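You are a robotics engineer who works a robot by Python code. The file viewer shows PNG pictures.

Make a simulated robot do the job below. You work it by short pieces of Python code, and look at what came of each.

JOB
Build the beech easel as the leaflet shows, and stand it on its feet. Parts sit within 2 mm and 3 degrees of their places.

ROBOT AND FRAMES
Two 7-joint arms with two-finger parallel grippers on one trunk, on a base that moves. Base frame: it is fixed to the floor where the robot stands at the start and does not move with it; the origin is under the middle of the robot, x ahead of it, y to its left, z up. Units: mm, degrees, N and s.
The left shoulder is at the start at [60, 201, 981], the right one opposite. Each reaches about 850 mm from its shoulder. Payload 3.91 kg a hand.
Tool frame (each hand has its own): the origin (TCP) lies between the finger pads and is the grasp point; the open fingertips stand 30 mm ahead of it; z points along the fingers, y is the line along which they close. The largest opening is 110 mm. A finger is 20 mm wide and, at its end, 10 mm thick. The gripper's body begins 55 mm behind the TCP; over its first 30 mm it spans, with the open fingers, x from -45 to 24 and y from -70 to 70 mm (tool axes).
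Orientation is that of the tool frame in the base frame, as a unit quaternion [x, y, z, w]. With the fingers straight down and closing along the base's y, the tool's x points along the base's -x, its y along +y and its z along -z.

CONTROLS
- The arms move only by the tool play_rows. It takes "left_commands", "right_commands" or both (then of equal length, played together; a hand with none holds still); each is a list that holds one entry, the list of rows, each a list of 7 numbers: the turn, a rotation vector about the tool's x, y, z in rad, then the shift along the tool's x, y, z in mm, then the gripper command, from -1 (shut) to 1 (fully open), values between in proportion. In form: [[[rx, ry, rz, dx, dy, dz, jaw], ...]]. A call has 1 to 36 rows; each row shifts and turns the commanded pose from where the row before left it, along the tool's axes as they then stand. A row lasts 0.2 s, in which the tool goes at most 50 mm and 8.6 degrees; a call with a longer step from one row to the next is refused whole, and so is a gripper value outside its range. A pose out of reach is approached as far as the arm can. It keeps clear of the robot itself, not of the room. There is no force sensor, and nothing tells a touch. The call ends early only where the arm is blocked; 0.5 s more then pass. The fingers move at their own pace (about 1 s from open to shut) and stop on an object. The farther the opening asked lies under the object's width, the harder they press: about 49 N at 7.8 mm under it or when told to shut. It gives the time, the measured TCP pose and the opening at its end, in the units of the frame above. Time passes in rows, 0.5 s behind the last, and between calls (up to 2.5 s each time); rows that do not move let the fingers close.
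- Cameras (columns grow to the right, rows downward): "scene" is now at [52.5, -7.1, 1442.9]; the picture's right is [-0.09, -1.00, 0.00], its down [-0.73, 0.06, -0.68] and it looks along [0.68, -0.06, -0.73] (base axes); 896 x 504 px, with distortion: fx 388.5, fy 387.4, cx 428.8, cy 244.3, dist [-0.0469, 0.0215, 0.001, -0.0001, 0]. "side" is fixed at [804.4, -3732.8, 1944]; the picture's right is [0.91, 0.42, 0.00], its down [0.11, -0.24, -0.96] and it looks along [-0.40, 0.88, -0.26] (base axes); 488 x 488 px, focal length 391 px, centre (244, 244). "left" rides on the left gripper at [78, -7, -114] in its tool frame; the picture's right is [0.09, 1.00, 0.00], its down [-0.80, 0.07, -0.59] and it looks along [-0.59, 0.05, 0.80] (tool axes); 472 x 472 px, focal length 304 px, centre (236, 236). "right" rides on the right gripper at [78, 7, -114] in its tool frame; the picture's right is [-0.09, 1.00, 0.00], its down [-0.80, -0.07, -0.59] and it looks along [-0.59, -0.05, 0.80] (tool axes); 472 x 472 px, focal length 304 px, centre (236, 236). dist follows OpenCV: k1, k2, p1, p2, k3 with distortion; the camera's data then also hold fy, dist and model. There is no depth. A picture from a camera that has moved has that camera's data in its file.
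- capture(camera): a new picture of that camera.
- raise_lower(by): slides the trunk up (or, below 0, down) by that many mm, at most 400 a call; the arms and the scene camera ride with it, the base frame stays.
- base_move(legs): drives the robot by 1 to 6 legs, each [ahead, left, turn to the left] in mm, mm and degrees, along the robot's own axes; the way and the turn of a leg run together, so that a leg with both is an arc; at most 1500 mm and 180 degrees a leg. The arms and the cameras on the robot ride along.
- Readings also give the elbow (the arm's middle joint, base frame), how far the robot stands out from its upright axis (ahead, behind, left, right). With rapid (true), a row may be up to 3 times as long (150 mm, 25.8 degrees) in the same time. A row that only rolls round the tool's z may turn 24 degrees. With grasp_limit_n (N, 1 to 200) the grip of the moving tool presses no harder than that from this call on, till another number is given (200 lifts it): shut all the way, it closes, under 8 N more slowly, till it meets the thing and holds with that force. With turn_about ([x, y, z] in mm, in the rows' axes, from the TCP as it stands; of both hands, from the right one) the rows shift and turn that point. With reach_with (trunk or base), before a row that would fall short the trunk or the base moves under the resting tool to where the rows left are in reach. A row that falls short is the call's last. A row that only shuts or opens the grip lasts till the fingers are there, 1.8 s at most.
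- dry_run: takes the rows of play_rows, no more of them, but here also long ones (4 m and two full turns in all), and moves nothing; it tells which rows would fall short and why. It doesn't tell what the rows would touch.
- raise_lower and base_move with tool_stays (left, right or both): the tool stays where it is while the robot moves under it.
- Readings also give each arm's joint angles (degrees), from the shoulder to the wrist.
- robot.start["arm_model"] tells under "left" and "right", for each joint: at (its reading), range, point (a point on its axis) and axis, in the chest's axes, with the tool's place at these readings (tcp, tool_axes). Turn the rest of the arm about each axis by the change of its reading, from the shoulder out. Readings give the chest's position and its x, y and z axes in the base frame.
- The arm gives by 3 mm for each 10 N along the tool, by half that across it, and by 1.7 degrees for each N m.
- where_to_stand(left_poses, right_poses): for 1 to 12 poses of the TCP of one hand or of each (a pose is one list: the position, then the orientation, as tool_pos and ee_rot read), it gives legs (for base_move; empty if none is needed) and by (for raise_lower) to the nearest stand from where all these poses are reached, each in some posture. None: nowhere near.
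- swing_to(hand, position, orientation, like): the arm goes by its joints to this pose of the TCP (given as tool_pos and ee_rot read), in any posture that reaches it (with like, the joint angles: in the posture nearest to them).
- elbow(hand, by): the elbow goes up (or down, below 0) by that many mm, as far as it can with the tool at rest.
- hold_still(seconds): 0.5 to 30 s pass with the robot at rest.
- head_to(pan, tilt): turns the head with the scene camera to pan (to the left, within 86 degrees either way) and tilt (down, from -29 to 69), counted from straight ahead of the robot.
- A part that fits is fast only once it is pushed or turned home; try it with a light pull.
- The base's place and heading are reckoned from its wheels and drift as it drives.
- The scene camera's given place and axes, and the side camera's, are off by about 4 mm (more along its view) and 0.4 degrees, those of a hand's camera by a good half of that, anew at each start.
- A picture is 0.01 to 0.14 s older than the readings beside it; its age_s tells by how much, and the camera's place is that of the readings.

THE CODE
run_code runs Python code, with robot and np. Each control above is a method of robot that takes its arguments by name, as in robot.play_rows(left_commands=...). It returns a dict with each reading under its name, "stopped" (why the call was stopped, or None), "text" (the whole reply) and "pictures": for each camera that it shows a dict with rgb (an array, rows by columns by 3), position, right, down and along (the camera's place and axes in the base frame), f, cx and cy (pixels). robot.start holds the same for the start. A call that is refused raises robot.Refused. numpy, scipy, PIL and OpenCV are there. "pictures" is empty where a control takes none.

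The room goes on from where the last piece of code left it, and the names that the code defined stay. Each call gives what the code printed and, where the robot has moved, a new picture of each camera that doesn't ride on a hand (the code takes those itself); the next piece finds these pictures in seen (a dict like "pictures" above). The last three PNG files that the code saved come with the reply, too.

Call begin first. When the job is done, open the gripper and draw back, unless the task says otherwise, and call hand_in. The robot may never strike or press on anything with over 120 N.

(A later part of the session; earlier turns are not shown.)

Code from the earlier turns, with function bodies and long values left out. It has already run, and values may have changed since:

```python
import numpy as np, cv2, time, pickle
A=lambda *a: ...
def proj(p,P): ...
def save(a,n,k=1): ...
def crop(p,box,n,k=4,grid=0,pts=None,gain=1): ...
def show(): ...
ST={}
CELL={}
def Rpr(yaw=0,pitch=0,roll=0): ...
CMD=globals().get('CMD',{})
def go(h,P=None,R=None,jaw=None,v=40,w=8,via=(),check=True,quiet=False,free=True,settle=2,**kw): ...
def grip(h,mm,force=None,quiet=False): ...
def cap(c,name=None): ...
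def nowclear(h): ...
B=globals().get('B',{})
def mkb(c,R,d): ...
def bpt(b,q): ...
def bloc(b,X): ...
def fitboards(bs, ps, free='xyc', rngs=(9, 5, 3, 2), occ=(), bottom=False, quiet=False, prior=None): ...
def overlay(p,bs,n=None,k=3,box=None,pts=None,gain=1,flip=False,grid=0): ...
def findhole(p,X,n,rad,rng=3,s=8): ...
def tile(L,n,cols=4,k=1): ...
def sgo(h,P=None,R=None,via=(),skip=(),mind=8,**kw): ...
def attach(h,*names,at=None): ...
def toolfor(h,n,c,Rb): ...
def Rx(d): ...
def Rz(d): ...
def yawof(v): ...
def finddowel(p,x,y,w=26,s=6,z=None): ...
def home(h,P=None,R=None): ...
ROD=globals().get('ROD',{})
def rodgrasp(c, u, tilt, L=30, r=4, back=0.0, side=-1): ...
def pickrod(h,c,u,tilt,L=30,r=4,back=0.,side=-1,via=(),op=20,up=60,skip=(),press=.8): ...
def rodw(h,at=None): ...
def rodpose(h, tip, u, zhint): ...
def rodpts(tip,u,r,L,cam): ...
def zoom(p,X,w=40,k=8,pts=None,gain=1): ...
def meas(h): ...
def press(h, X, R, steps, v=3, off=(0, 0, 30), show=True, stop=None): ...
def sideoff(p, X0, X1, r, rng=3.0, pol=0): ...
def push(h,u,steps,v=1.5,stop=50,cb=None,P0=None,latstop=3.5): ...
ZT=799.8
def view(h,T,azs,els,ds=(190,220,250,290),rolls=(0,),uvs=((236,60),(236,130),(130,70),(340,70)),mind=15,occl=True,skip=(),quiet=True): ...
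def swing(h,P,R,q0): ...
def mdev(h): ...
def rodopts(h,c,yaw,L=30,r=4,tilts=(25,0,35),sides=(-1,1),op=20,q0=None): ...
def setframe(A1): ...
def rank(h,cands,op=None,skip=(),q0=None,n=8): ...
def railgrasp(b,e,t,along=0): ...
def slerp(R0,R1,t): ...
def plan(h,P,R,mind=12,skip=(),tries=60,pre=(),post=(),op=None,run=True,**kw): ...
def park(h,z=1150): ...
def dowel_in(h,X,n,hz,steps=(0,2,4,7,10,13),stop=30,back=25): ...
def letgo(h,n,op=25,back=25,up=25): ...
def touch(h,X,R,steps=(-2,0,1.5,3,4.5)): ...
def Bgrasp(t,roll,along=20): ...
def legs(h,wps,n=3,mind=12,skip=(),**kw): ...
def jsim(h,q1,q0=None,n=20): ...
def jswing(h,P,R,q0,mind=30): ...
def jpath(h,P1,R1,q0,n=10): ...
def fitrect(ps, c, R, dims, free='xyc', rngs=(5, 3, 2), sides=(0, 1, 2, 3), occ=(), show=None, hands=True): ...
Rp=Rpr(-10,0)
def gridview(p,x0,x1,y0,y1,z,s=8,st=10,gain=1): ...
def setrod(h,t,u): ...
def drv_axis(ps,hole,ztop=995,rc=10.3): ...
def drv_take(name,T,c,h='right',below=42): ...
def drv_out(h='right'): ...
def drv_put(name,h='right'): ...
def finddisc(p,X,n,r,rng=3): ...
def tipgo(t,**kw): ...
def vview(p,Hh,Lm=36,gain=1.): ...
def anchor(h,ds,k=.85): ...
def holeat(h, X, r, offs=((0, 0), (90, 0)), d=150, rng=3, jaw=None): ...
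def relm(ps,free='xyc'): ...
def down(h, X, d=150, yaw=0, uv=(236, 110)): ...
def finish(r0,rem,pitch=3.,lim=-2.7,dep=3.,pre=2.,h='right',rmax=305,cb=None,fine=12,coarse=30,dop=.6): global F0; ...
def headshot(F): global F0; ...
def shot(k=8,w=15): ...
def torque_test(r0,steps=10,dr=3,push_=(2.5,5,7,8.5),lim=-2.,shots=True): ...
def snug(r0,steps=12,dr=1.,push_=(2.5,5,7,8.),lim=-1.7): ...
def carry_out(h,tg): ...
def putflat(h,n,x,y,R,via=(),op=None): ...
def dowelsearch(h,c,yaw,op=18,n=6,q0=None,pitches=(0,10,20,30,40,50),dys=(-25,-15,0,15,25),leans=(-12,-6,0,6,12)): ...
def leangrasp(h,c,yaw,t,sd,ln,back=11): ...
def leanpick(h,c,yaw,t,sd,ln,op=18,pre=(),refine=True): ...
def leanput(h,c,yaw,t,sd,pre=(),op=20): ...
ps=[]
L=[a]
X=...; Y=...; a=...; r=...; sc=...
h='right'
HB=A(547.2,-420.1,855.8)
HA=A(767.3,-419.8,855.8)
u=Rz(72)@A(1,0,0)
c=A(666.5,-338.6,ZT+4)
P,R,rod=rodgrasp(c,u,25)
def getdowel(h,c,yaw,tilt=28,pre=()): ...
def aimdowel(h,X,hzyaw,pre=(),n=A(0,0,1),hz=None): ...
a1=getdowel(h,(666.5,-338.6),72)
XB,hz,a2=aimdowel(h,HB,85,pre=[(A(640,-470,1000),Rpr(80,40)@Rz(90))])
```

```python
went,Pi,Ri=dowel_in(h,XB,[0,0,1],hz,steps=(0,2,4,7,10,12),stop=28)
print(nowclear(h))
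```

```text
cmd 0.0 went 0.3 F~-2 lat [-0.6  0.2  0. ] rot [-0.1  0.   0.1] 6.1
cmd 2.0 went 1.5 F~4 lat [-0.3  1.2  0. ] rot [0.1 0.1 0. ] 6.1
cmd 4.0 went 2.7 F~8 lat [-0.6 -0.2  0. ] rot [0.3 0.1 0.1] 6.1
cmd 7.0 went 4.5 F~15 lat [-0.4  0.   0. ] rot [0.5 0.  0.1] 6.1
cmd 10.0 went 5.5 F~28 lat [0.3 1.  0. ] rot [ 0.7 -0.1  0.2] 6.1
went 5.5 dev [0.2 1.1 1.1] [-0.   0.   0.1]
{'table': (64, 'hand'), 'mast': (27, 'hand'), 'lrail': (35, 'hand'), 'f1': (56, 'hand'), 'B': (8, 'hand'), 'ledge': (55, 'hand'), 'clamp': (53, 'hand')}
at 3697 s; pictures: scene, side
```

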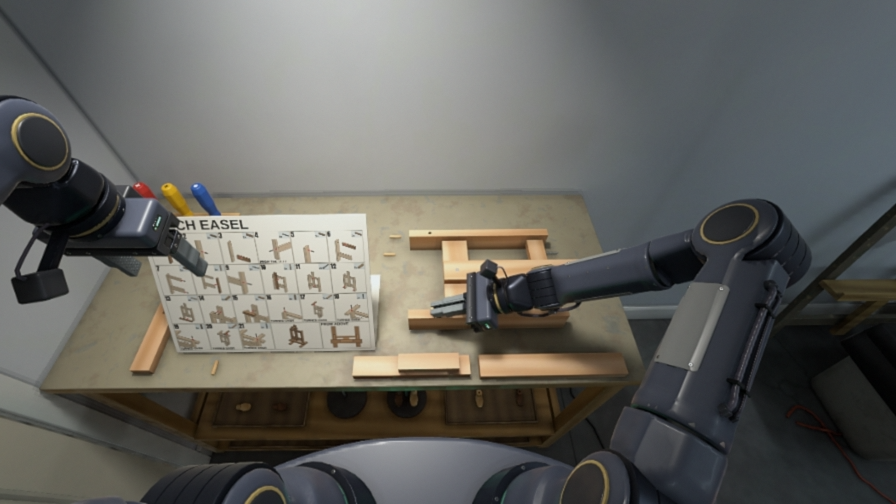

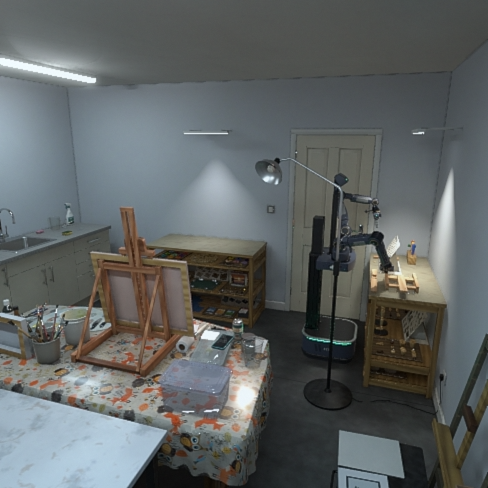

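```python
letgo(h,[0,0,1]); p=cap(h); save(zoom(p,XB+[0,0,12],50,6,pts=[XB,XB+[0,0,24.5]]),'a.png')
def pressdowel(h,X,top,R,steps,pre=(),stop=85):
    T=A(X[0],X[1],top); P0=T-R[:,2]*30
    w=plan(h,P0-R[:,2]*25,R,run=False,pre=list(pre),op=0,mind=10); legs(h,w,1,mind=5,jaw=0); anchor(h,[mdev(h),mdev(h)],.7); go(h,P0-R[:,2]*4,R,v=8,quiet=True)
    rec=press(h,T,R,steps,v=2.5,stop=stop); go(h,P0+R[:,2]*(rec[-1][1]-1),R,v=4,free=False,quiet=True); go(h,P0-R[:,2]*30,R,v=15,quiet=True); return rec
B['dB']=mkb(XB+[0,0,12],np.eye(3),(8,8,24))
rec=pressdowel(h,XB,880.3,Rpr(80,0),(0,5,10,15,20,24,28,32,35,38,41),pre=[(A(560,-500,1000),Rpr(80,35)@Rz(90))])
```

```text
plan right try 0 {'dB': (26, 'hand')}
[13.8, 34.2, 18.5, 109.5, 8.3, 32.6, 2.3] [ 342. -744. 1383.] {}
[-17.6, 51.4, 10.9, 99.1, -39.0, 46.0, -25.1] [ 415. -602. 1358.] {'dB': (25, 'hand')}
cmd 0.0 went -0.6 F~2 lat [-0.7  1. ]
cmd 5.0 went 1.4 F~12 lat [-0.1  0.8]
cmd 10.0 went 3.8 F~21 lat [-0.2 -0.1]
cmd 15.0 went 5.8 F~31 lat [0.3 0.1]
cmd 20.0 went 8.7 F~38 lat [-0.6 -0.1]
cmd 24.0 went 10.6 F~45 lat [0.2 0.2]
cmd 28.0 went 11.0 F~57 lat [0.2 0.2]
cmd 32.0 went 11.1 F~70 lat [-0.7  0.6]
cmd 35.0 went 11.1 F~80 lat [-0.7  0.6]
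STOPPED stopped in row 2 (right hand): the arm was blocked; the commanded pose is now the measured one
Traceback (most recent call last):
  File "code300", line 7, in <module>
    rec=pressdowel(h,XB,880.3,Rpr(80,0),(0,5,10,15,20,24,28,32,35,38,41),pre=[(A(560,-500,1000),Rpr(80,35)@Rz(90))])
  File "code300", line 5, in pressdowel
    rec=press(h,T,R,steps,v=2.5,stop=stop); go(h,P0+R[:,2]*(rec[-1][1]-1),R,v=4,free=False,quiet=True); go(h,P0-R[:,2]*30,R,v=15,quiet=True); return rec
  File "code63", line 10, in press
    go(h,P0+R[:,2]*s,R,v=v,free=False,quiet=True); d=R.T@(meas(h)[0]-P0); rec.append((s,d[2],(s-d[2])/.3))
    ~~^^^^^^^^^^^^^^^^^^^^^^^^^^^^^^^^^^^^^^^^^^^
RuntimeError: stopped: stopped in row 2 (right hand): the arm was blocked; the commanded pose is now the measured one
at 3715 s; pictures: scene, side, a.png
```

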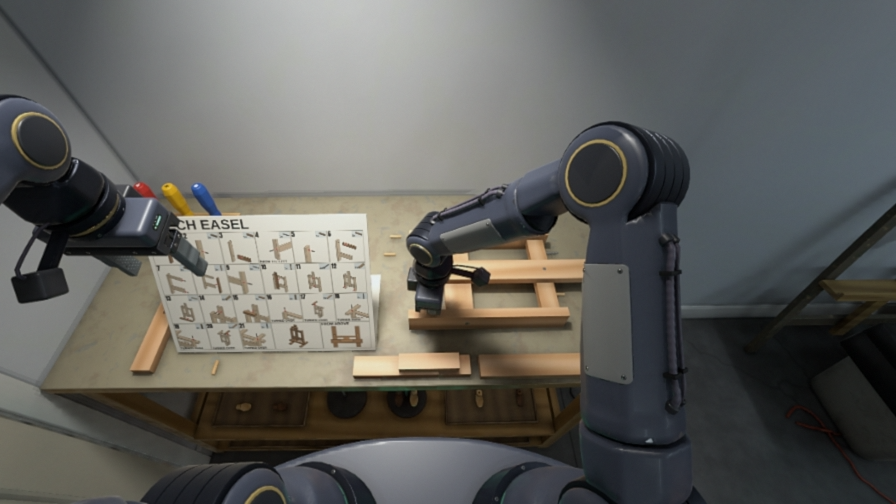

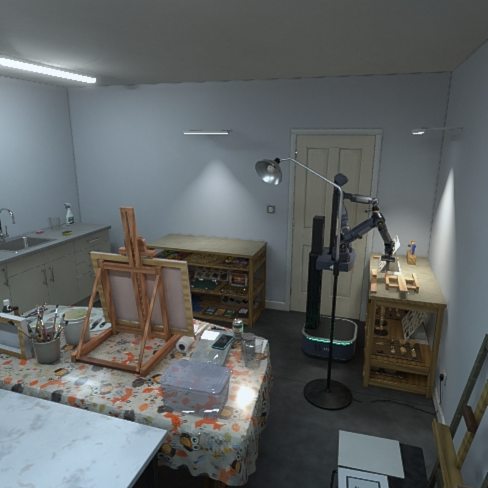

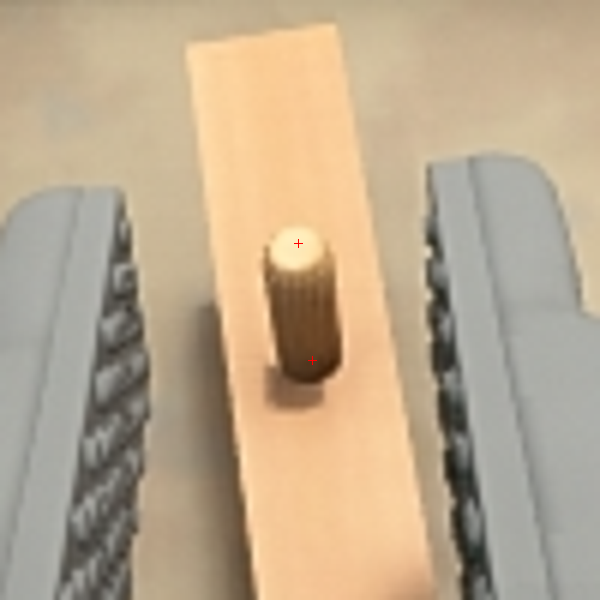

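```python
def press(h,X,R,steps,v=3,off=(0,0,30),show=True,stop=None,still=16,cb=None):
    P0=A(X)-R@A(off); rec=[]
    for s in steps:
        if rec and s-rec[-1][1]>25: break
        go(h,P0+R[:,2]*s,R,v=v,free=False,quiet=True); d=R.T@(meas(h)[0]-P0); rec.append((s,d[2],(s-d[2])/.3))
        if show: print('cmd %.1f went %.1f F~%.0f lat'%rec[-1],d[:2].round(1))
        if cb: cb()
        if stop and rec[-1][2]>stop: break
        old=[r for r in rec if r[2]<=rec[-1][2]-still and r[2]>20]
        if old and rec[-1][1]-old[-1][1]<.6: break
    return rec
R=CMD[h][1]; print(CMD[h][0]); go(h,A(XB[0],XB[1],930),R,v=8); B['dB']=mkb(XB+[0,0,6.5],np.eye(3),(8,8,13))
sgo(h,A(XB[0],XB[1]-28,930),R,quiet=True); touch(h,A(XB[0],XB[1]-28,855.8),R,(-2,0,2,4,6))
sgo(h,A(XB[0],XB[1],930),R,quiet=True); touch(h,A(XB[0],XB[1],868.8),R,(-2,0,2,4,6))
```

```text
[ 549.764 -418.552  899.8  ]
right at [ 546.1 -420.9  929. ] err [-1.5 -1.  -1. ] rot [-0.  -0.2 -0. ] open 0.0 elb [ 418. -598. 1355.] 
touch [ 547.6 -447.8  855.8] [(-2, -1.44), (0, -0.59), (2, -0.5), (4, -0.5), (6, -0.45)]
touch [ 547.6 -419.8  868.8] [(-2, -1.79), (0, -1.34), (2, -1.25), (4, -1.24), (6, -1.14)]
at 3735 s; pictures: scene, side
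```

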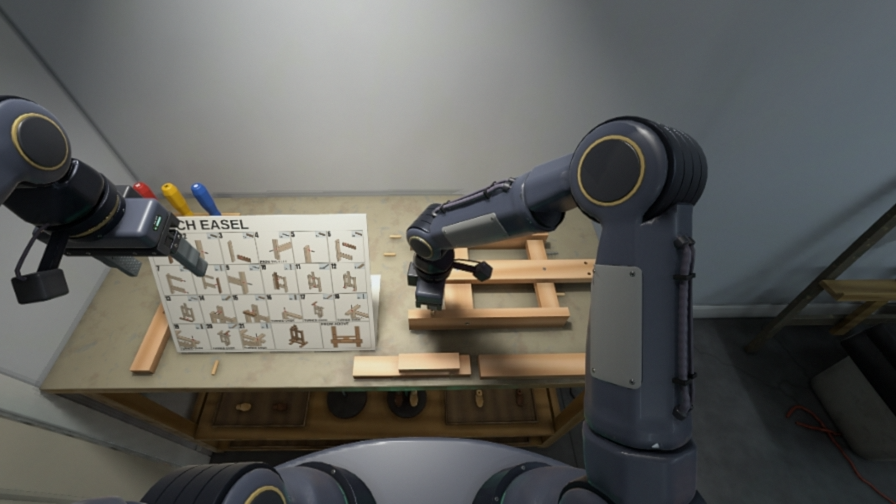

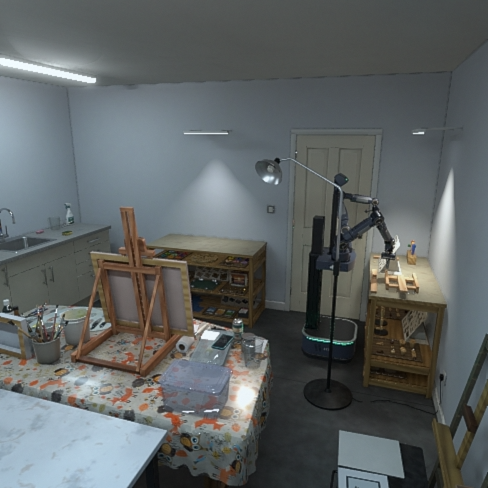

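```python
B['dB']=mkb(XB+[0,0,7],np.eye(3),(8,8,14))
a1=getdowel(h,(742.5,-320),90,tilt=25,pre=[(A(600,-430,960),Rpr(80,5))])
XA,hz,a2=aimdowel(h,HA,68,pre=[(A(700,-450,1000),Rpr(75,40)@Rz(90))])
tile([a1,a2],'a.png')
```

```text
plan right try 0 {'A': (28, 'hand')}
[-11.1, 51.1, 14.3, 90.2, -34.4, 49.8, -36.0] [ 421. -630. 1348.] {}
[-5.3, 84.6, 28.0, 41.8, -27.6, 57.5, -67.4] [ 500. -588. 1170.] {'A': (28, 'hand')}
dowel 741.67 -319.0 90.0
pick dev [0.1 0.1 0.5] width 6.2 6.2
plan right try 0 {'A': (22, 'hand'), 'mast': (26, 'hand')}
[7.9, 52.9, 20.6, 79.1, 3.2, 39.6, 13.1] [ 429. -709. 1314.] {}
[22.9, 65.8, 22.3, 74.7, 42.7, 38.8, 58.2] [ 443. -766. 1222.] {}
[24.2, 71.2, 22.2, 71.6, 42.4, 38.8, 54.7] [ 453. -766. 1191.] {'A': (23, 'hand'), 'mast': (27, 'hand'), 'lrail': (41, 'hand')}
hole [ 767.42 -419.68  855.8 ] 3.1999999999999997 0.47
hole [ 767.42 -419.68  855.8 ] 3.1999999999999997 0.47
at 3752 s; pictures: scene, side, a.png
```

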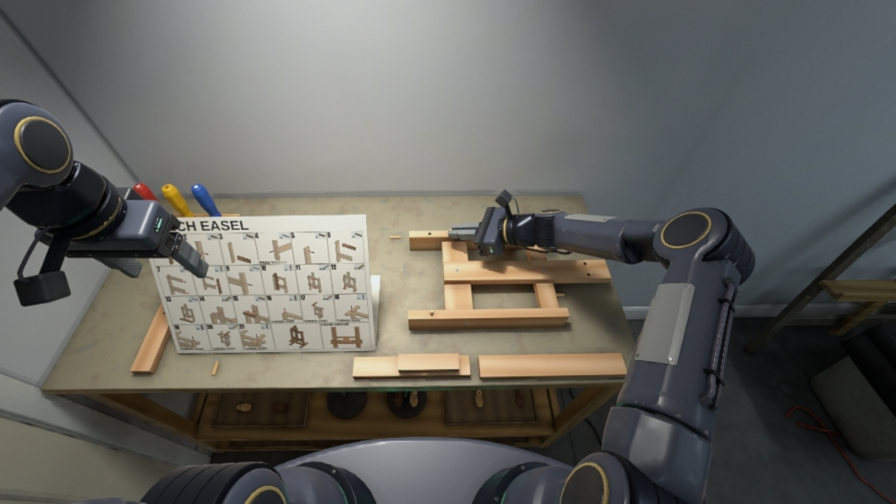

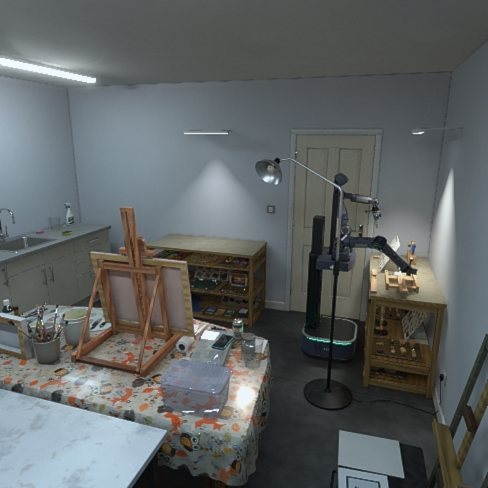

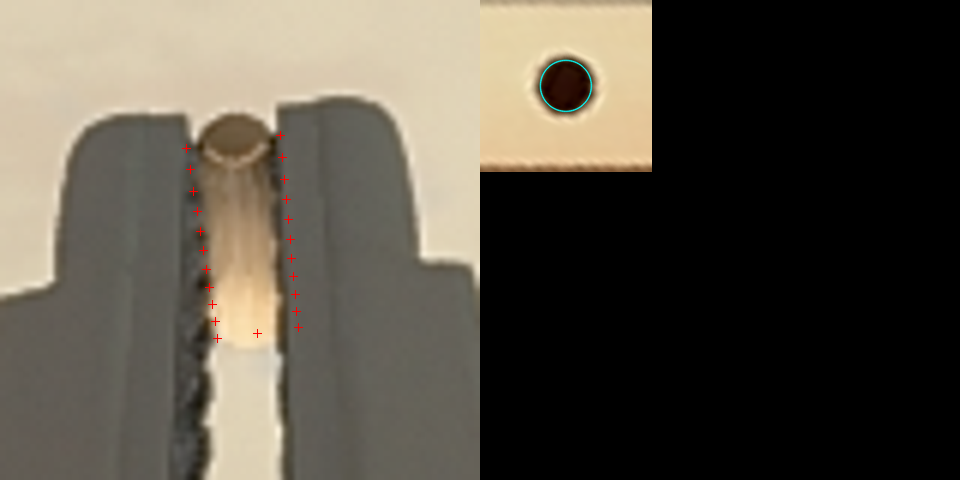

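```python
went,Pi,Ri=dowel_in(h,XA,[0,0,1],hz,steps=(0,2,4,7,10),stop=25); assert went>3.5
letgo(h,[0,0,1]); p=cap(h); save(zoom(p,XA+[0,0,12],50,6,pts=[XA,XA+[0,0,30-went]]),'a.png')
B['dA']=mkb(XA+[0,0,12],np.eye(3),(8,8,24))
Rp=Rpr(30,4); rank(h,[('press',A(XA[0],XA[1],z),Rp) for z in (935,875)],op=0,q0=[-15,70,0,50,-20,60,0])
rec=pressdowel(h,XA,855.8+30-went+.5,Rp,(0,5,10,15,20,24,28,31,34),pre=[(A(720,-470,1000),Rpr(60,35)@Rz(90))])
```

```text
cmd 0.0 went 0.6 F~-3 lat [-1.9  1.   0. ] rot [ 0.4 -0.1  0.1] 6.2
cmd 2.0 went 1.4 F~4 lat [-0.5  0.3  0. ] rot [ 0.4 -0.1  0. ] 6.2
cmd 4.0 went 1.4 F~17 lat [-0.1  1.1  0. ] rot [ 0.6 -0.2  0. ] 6.2
cmd 7.0 went 0.9 F~38 lat [-1.2  1.   0. ] rot [ 1.1 -0.3  0.2] 6.2
went 0.9 dev [-0.4  1.3  0.5] [ 0.2 -0.1  0.1]
Traceback (most recent call last):
  File "code303", line 1, in <module>
    went,Pi,Ri=dowel_in(h,XA,[0,0,1],hz,steps=(0,2,4,7,10),stop=25); assert went>3.5
                                                                            ^^^^^^^^
AssertionError
at 3758 s; pictures: scene, side
```

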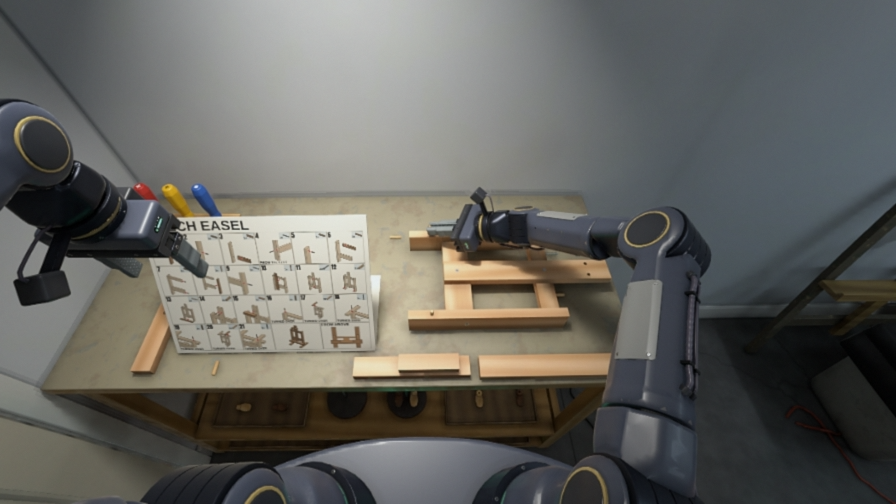

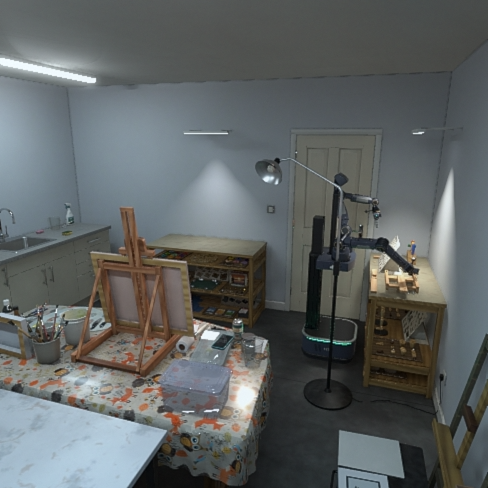

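```python
go(h,*rodpose(h,XA+[0,0,5],[0,0,-1],hz),v=2,free=False,quiet=True); print(mdev(h)[:3])
def rodvshole(p,X,n,r=4,hr=3.8,h='right',seg=(1.5,9)):
    t,u=rodw(h); Y,rr,sc,a=findhole(p,X,n,hr,rng=4)
    o1,nn,s1=sideoff(p,t-u*seg[0],t-u*seg[1],r); e=(t+nn*o1-Y); e=e-n*(e@n); off=e@nn
    print('dir',nn.round(2),'rod',round(o1,2),'hole',(Y-X).round(2),round(sc,2),'=> off %.2f'%off)
    return nn,off,zoom(p,X+n*8,28,9,pts=np.vstack([rodpts(t+nn*o1,u,r,15,p),Y]),gain=1.3)
home('left'); T=XA+[0,0,8]; nz=A(0,0,1)
p1=view('left',T,[-20,-10,-30,-40],[35,45,55],ds=(200,230,260,300),uvs=((236,130),(236,60)),skip=['A','dA'])
p2=view('left',T,[-75,-85,-65,-100],[35,45,55],ds=(170,200,230,260),uvs=((236,130),(236,60)),skip=['A','dA'])
o=[rodvshole(p,XA,nz) for p in (p1,p2)]; N=np.array([a[0][:2] for a in o]); print('offset',np.linalg.solve(N,[a[1] for a in o])); tile([a[2] for a in o],'a.png')
```

```text
[-0.904  0.606 -0.693]
left home None [-7.7, -3.4, 8.7, 118.5, -24.3, 62.7, 25.7]
view left d 230 az -20 el 45 roll 0 (236, 60) {}
view left d 200 az -75 el 45 roll 0 (236, 60) {}
dir [ 0.35  0.94 -0.  ] rod -0.45 hole [ 0.12 -1.88  0.  ] 0.33 => off 1.27
dir [ 0.97  0.26 -0.  ] rod -0.5 hole [ 0.   -2.38  0.  ] 0.3 => off 0.12
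offset [-0.268  1.448]
at 3768 s; pictures: scene, side, a.png
```

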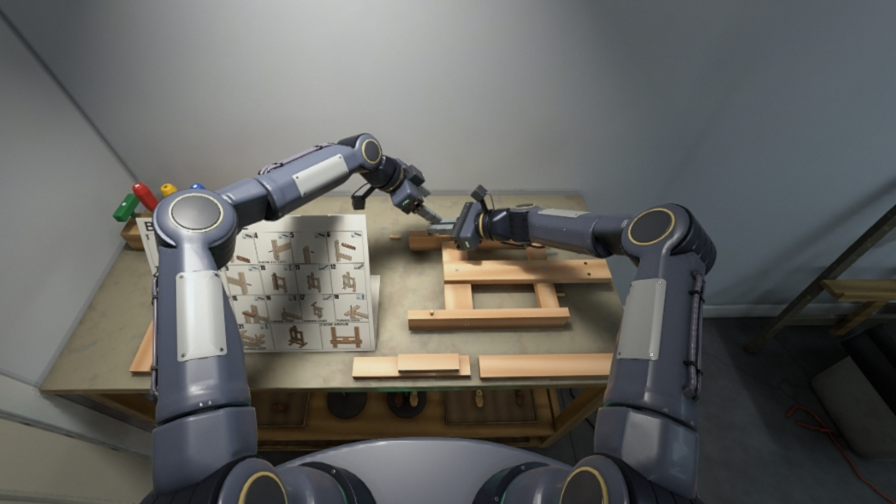

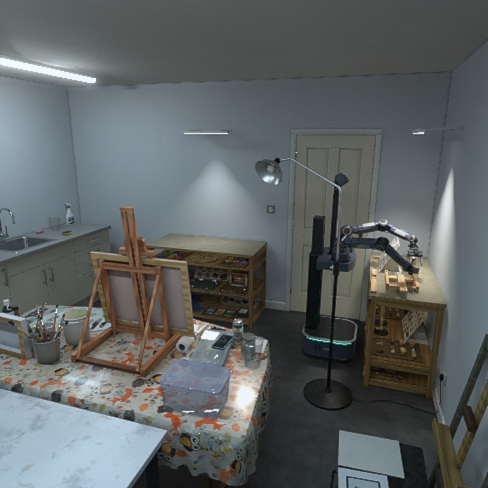

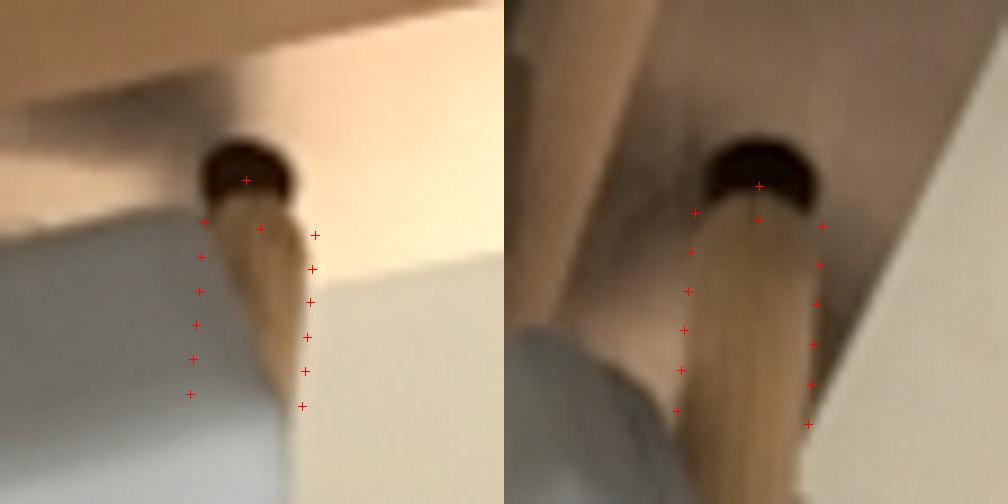

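```python
t,u=rodw(h); setrod(h,t+[-.15,1.05,0],u); Pi,Ri=rodpose(h,XA,[0,0,-1],hz)
go(h,Pi+[0,0,2.5],Ri,v=1.5,free=False,quiet=True); rec=push(h,[0,0,-1],[0,2,4,7,10],P0=Pi,stop=25)
went=rec[-1][1]; go(h,Pi-[0,0,went+.3],Ri,v=3,free=False,quiet=True); save(zoom(cap('left'),XA+[0,0,8],28,9,gain=1.3),'a.png')
```

```text
cmd 0.0 went 0.9 F~-7 lat [-0.4 -1.   0. ] rot [0.2 0.  0.1] 6.2
cmd 2.0 went 2.1 F~-2 lat [-0.1 -0.9  0. ] rot [0.2 0.  0.1] 6.2
cmd 4.0 went 4.3 F~-2 lat [-0.8  0.1  0. ] rot [0.2 0.1 0.2] 6.2
cmd 7.0 went 5.4 F~10 lat [-0.3  0.4  0. ] rot [ 0.4 -0.1  0.1] 6.2
cmd 10.0 went 7.0 F~19 lat [0.4 0.3 0. ] rot [ 0.6 -0.1  0.2] 6.2
at 3775 s; pictures: scene, side, a.png
```

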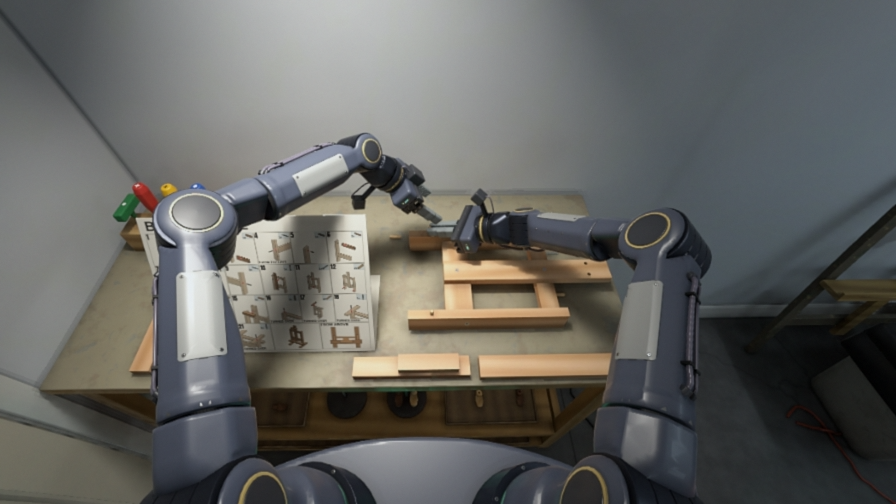

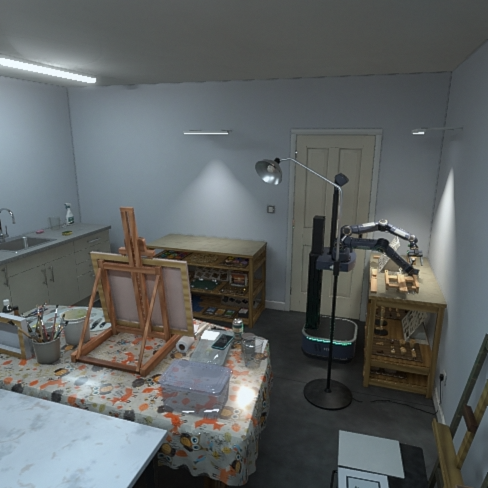

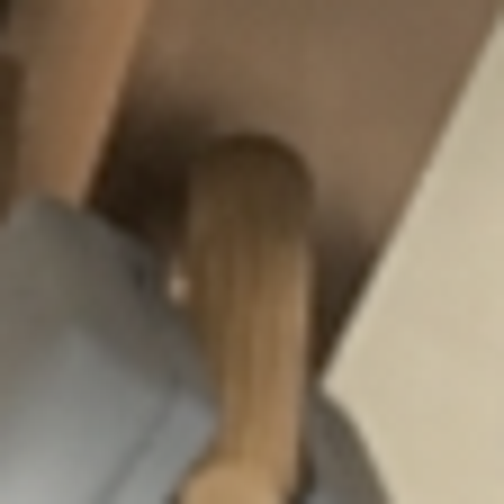

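```python
letgo(h,[0,0,1]); B['dA']=mkb(XA+[0,0,12],np.eye(3),(8,8,24)); park('left')
Rp=Rpr(30,4); rank(h,[('press',A(XA[0],XA[1],z),Rp) for z in (935,875)],op=0,q0=[-15,70,0,50,-20,60,0])
rec=pressdowel(h,XA,881,Rp,(0,5,10,15,20,24,28,31,34),pre=[(A(720,-470,1000),Rpr(60,35)@Rz(90))])
B['dA']=mkb(XA+[0,0,7],np.eye(3),(8,8,14))
```

```text
plan left try 1 {}
left home None [-8.8, -11.1, 5.8, 113.6, -21.5, 73.4, 18.3]
right press 0.0 {'dA': (25, 'hand'), 'A': (49, 'hand'), 'lrail': (70, 'hand')} [-17, 77, 0, 37, -19, 68, -7] [481, -542, 1235]
right press 0.0 {'A': (-9, 'hand'), 'dA': (-4, 'hand'), 'lrail': (22, 'hand')} [-15, 83, 0, 36, -20, 63, -7] [490, -539, 1200]
plan right try 0 {'dA': (26, 'hand')}
[0.4, 49.7, 9.5, 80.3, 5.0, 33.4, 26.4] [ 421. -680. 1338.] {}
[-16.0, 76.0, 2.1, 39.8, -21.6, 67.8, -6.6] [ 481. -552. 1239.] {'dA': (25, 'hand')}
cmd 0.0 went -1.2 F~4 lat [ 0.4 -0.5]
cmd 5.0 went 0.7 F~14 lat [-0.6 -0.7]
cmd 10.0 went 2.4 F~25 lat [-0.3 -0.8]
cmd 15.0 went 5.3 F~32 lat [ 0.2 -1. ]
cmd 20.0 went 6.7 F~44 lat [0.6 0.3]
cmd 24.0 went 8.2 F~53 lat [ 0.2 -0.8]
cmd 28.0 went 9.9 F~60 lat [-0.3  0.6]
cmd 31.0 went 11.1 F~66 lat [ 0.3 -0.9]
cmd 34.0 went 11.2 F~76 lat [ 0.1 -1. ]
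at 3801 s; pictures: scene, side
```

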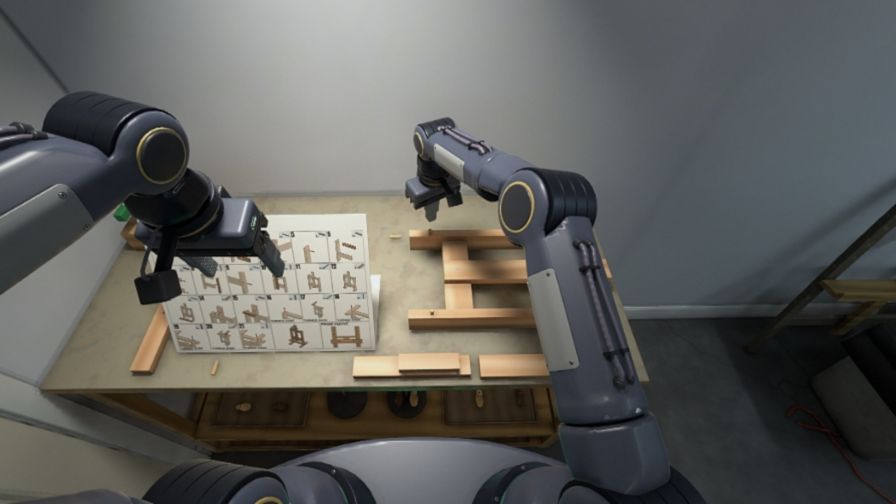

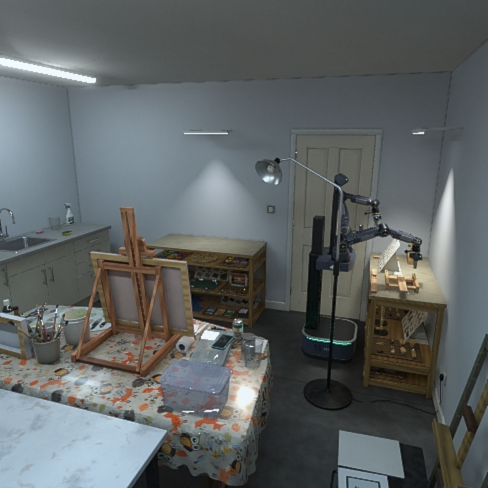

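```python
R=Rpr(30,0); sgo(h,A(XA[0],XA[1],925),R,quiet=True); touch(h,A(XA[0],XA[1],868.8),R,(-2,0,2,4,6))
sgo(h,A(XA[0],XA[1]-30,925),R,quiet=True); touch(h,A(XA[0],XA[1]-30,855.8),R,(-2,0,2,4,6)); sgo(h,CMD[h][0]+[-30,-30,70],quiet=True)
```

```text
right at [ 767.4 -422.2  924.8] err [-0.  -2.5 -0.2] rot [ 0.1 -0.5 -0.2] open 0.1 elb [ 483. -540. 1212.] DEVIATES
touch [ 767.4 -419.7  868.8] [(-2, -1.7), (0, -1.43), (2, -0.2), (4, -0.93), (6, -0.93)]
touch [ 767.4 -449.7  855.8] [(-2, -1.12), (0, -0.32), (2, -0.25), (4, -0.23), (6, -0.2)]
at 3819 s; pictures: scene, side
```

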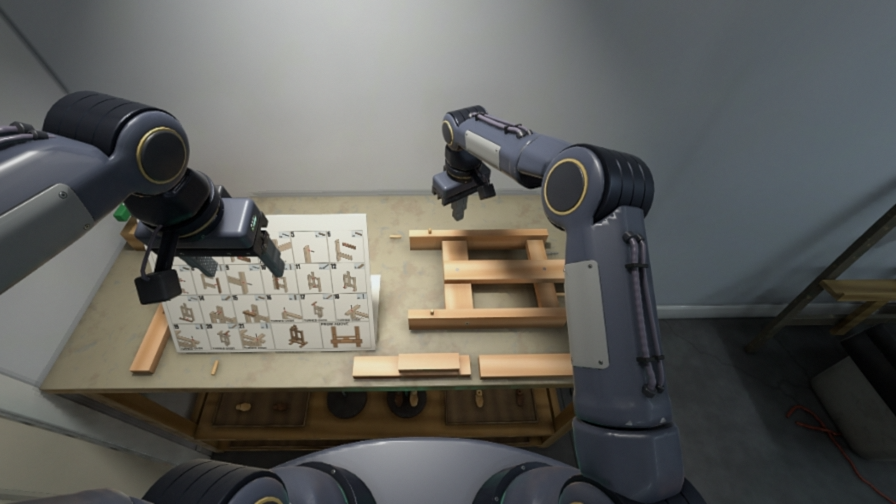

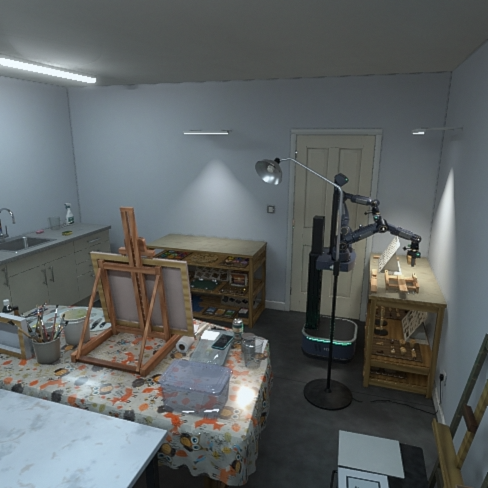

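```python
park('right'); b=B['ledge']; print(b)
yw=yawof(b['R'][:,0]); Rl=Rpr(yw,0); Pl=bpt(b,[-55,0,0]); Pl[2]=ZT+33
def handposes(c,w,off,t=45,ov=30):
    # board long axis along +x (its y = toward the holes); left across the width, right across the thickness
    Rb=Rx(-t); d=Rb[:,1]; n=Rb[:,2]; c=A(c)
    return mkb(c,Rb,(0,0,0)),(c+A(off,0,0)+n*24,Rb@Rpr(0,0)),(c-d*(w/2+30-ov),Rx(90-t)@Rpr(0,0))
_,(Phl,Rhl),(Phr,Rhr)=handposes((540,-540,1060),45,-55)
rank('left',[('pick',Pl,Rl),('ho',Phl,Rhl)],op=60,skip=['table','ledge','ohand','oarm']); rank('right',[('ho',Phr,Rhr),('place',A(657,-420,905),Rpr(0,0))],op=30,skip=['ohand','oarm'])
```

```text
plan right try 0 {}
right home None [-8.8, -10.6, 6.0, 113.5, -21.6, 73.1, 18.2]
{'c': array([ 446.689, -663.882,  808.8  ]), 'R': array([[-0.008,  1.   , -0.001],
       [-1.   , -0.008,  0.   ],
       [ 0.   ,  0.001,  1.   ]]), 'd': array([300.,  45.,  18.])}
left pick 0.0 {'B': (38, 'hand'), 'urail': (65, 'hand'), 'lrail': (100, 'hand')} [-48, 80, 4, 78, -27, 41, -17] [390, -413, 1274]
left ho 0.0 {'leaflet': (147, 'hand'), 'B': (177, 'hand'), 'dB': (189, 'hand')} [-21, 35, 13, 110, 33, 25, 3] [354, -172, 1416]
right ho 0.0 {'B': (182, 'hand'), 'mast': (198, 'hand'), 'lrail': (205, 'hand')} [12, 24, 4, 104, 27, 59, -25] [296, -735, 1412]
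right place 0.0 {'mast': (20, 'hand'), 'lrail': (38, 'hand'), 'leaflet': (55, 'hand')} [-19, 65, 0, 72, -24, 52, 34] [453, -559, 1301]
at 3824 s; pictures: scene, side
```

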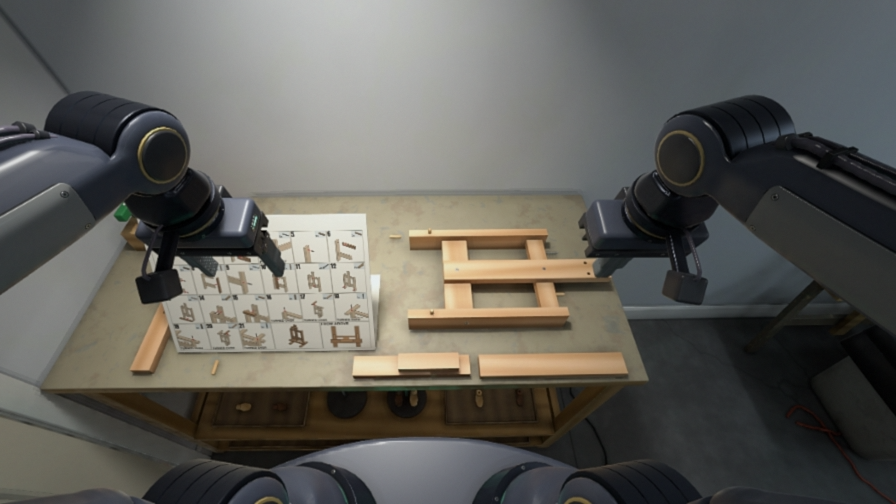

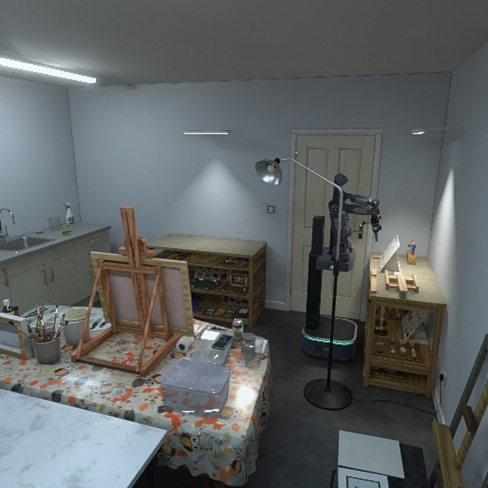

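```python
import inspect
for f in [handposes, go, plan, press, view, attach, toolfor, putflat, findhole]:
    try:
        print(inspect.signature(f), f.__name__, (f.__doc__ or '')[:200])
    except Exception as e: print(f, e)
print(Pl, Phl, Phr)
print(B['ledge'] if 'ledge' in B else B.keys())
print(show())
```

```text
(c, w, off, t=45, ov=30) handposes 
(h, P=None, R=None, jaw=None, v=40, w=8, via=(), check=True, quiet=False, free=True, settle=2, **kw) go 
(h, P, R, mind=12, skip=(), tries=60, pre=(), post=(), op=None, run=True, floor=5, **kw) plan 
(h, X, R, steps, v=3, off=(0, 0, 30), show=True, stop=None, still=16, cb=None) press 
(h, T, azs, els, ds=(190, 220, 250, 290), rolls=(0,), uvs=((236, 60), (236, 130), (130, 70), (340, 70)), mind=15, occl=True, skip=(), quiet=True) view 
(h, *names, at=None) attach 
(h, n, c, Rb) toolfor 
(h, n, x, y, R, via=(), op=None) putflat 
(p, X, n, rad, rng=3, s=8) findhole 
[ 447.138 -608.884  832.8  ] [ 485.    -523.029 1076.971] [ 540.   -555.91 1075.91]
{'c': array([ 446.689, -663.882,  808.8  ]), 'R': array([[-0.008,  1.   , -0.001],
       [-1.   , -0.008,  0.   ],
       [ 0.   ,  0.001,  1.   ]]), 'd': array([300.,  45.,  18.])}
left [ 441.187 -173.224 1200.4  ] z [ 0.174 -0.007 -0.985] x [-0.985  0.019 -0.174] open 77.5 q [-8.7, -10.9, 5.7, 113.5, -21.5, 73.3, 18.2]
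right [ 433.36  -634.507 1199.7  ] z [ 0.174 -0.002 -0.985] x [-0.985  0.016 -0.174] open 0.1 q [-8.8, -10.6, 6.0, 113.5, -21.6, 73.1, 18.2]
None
at 3824 s; pictures: none, as the robot has not moved
```

```python
p=cap('scene')
save(p['rgb'],'s.png')
print(type(CELL[13]))
im=[CELL[k] for k in (13,14,15)]
print([np.array(i).shape for i in im])
save(tile(im),'c.png')
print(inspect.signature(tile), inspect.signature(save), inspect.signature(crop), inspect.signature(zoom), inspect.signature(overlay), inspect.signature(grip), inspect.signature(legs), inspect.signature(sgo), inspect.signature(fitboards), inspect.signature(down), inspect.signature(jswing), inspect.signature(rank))
```

```text
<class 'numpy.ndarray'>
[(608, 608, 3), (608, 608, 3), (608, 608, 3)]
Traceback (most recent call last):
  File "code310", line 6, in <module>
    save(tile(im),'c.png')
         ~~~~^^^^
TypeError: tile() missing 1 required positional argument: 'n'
at 3824 s; pictures: s.png
```

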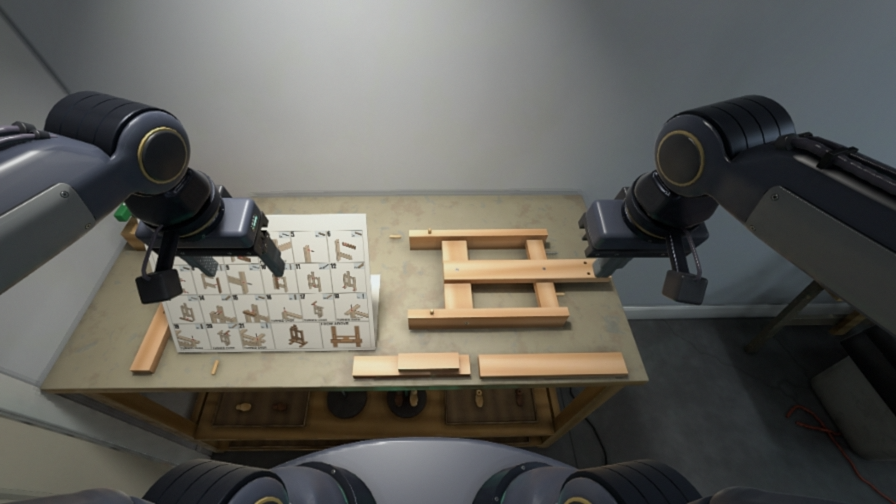

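```python
save(np.hstack([CELL[k] for k in (13,14,15)]),'c.png')
save(np.hstack([CELL[k] for k in (16,17,18)]),'c2.png')
print(CELL['fin'].shape, CELL['above'].shape)
save(np.hstack([CELL[k] for k in (19,20,21)]),'c3.png')
```

```text
(608, 832, 3) (608, 832, 3)
at 3824 s; pictures: c.png, c2.png, c3.png
```

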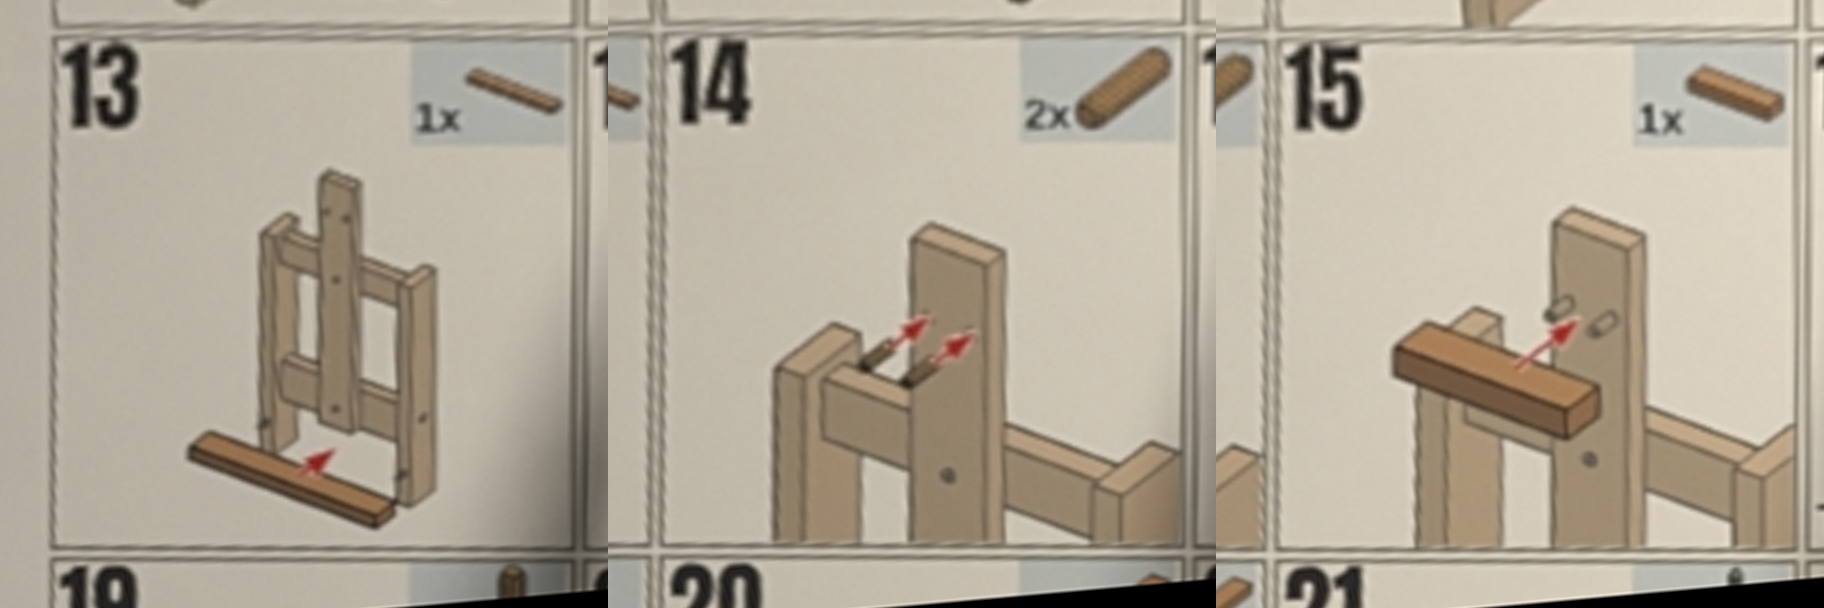

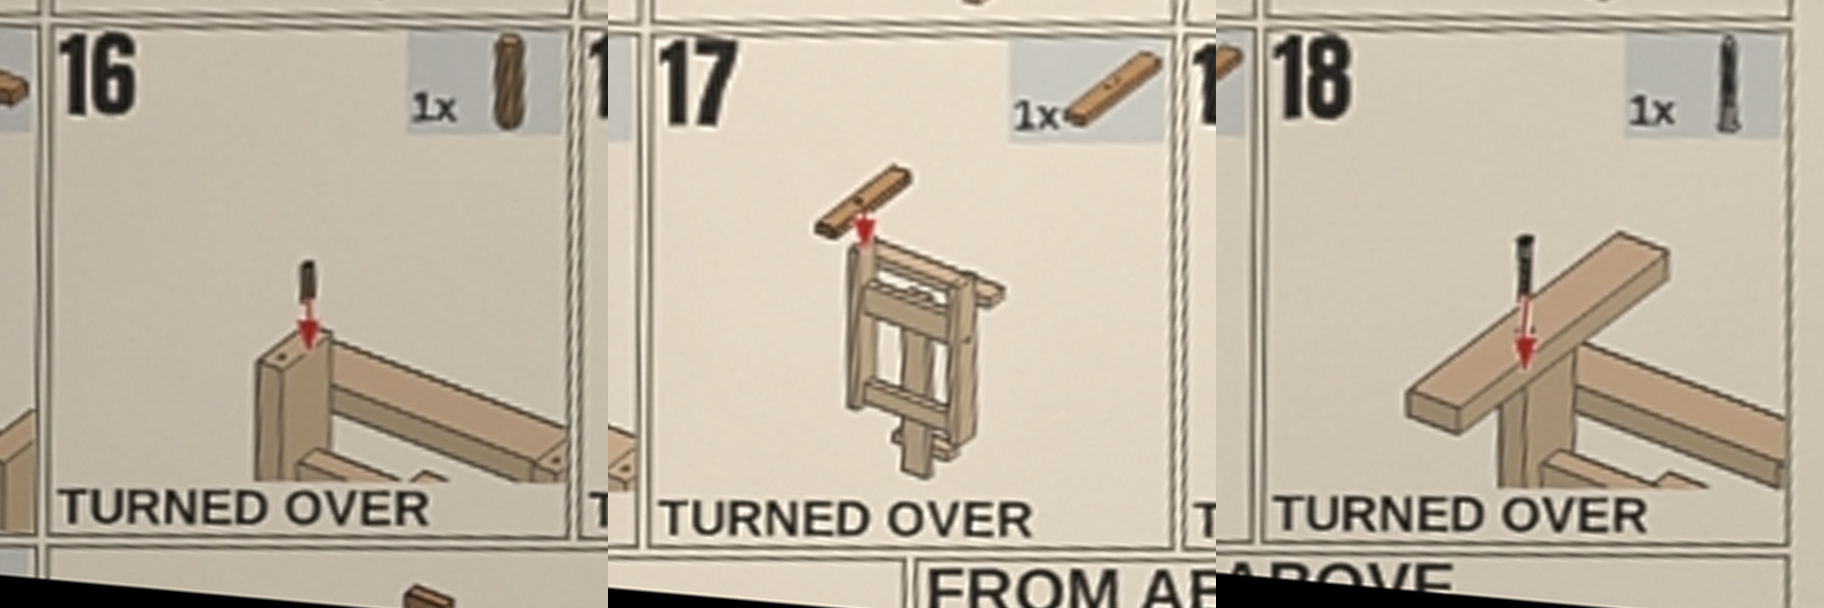

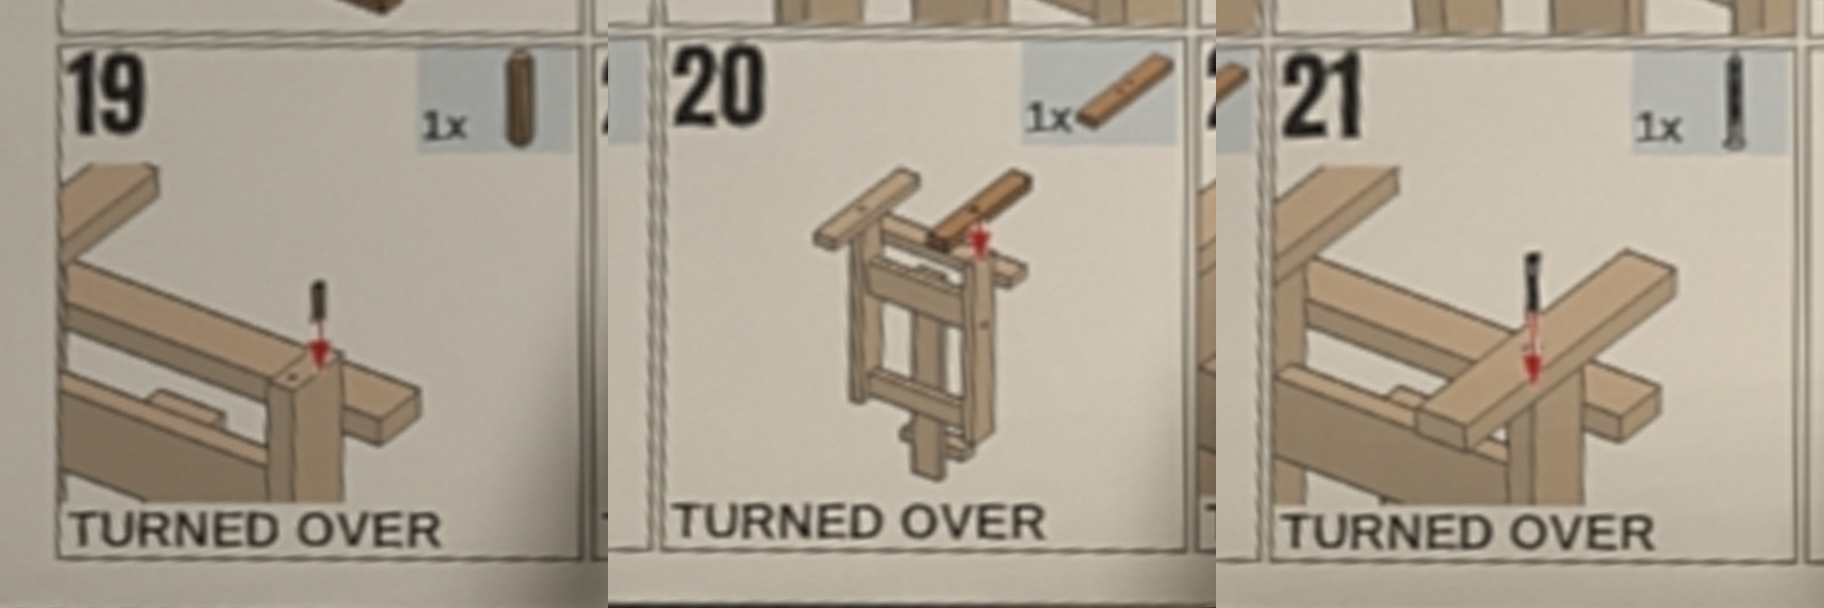

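```python
grip('left',70)
r=plan('left',Pl+A([0,0,90]),Rl,op=70)
print(r)
p=cap('left'); pl0=p
overlay(p,[B['ledge']],'o.png',k=2)
show()
```

```text
left opening 69.4 dev [-0.7  0.6  0.9] [ 0.  -0.  -0.1]
Traceback (most recent call last):
  File "code312", line 2, in <module>
    r=plan('left',Pl+A([0,0,90]),Rl,op=70)
RuntimeError: no plan [(0, {'ohand': (-5, 'fore')}), (0, {'ohand': (-70, 'fore'), 'oarm': (-40, 'hand')}), (0, {'ohand': (-5, 'fore')}), (0, {'ohand': (-6, 'fore')}), (0, {'ohand': (-43, 'fore')})]
at 3825 s; pictures: scene, side
```

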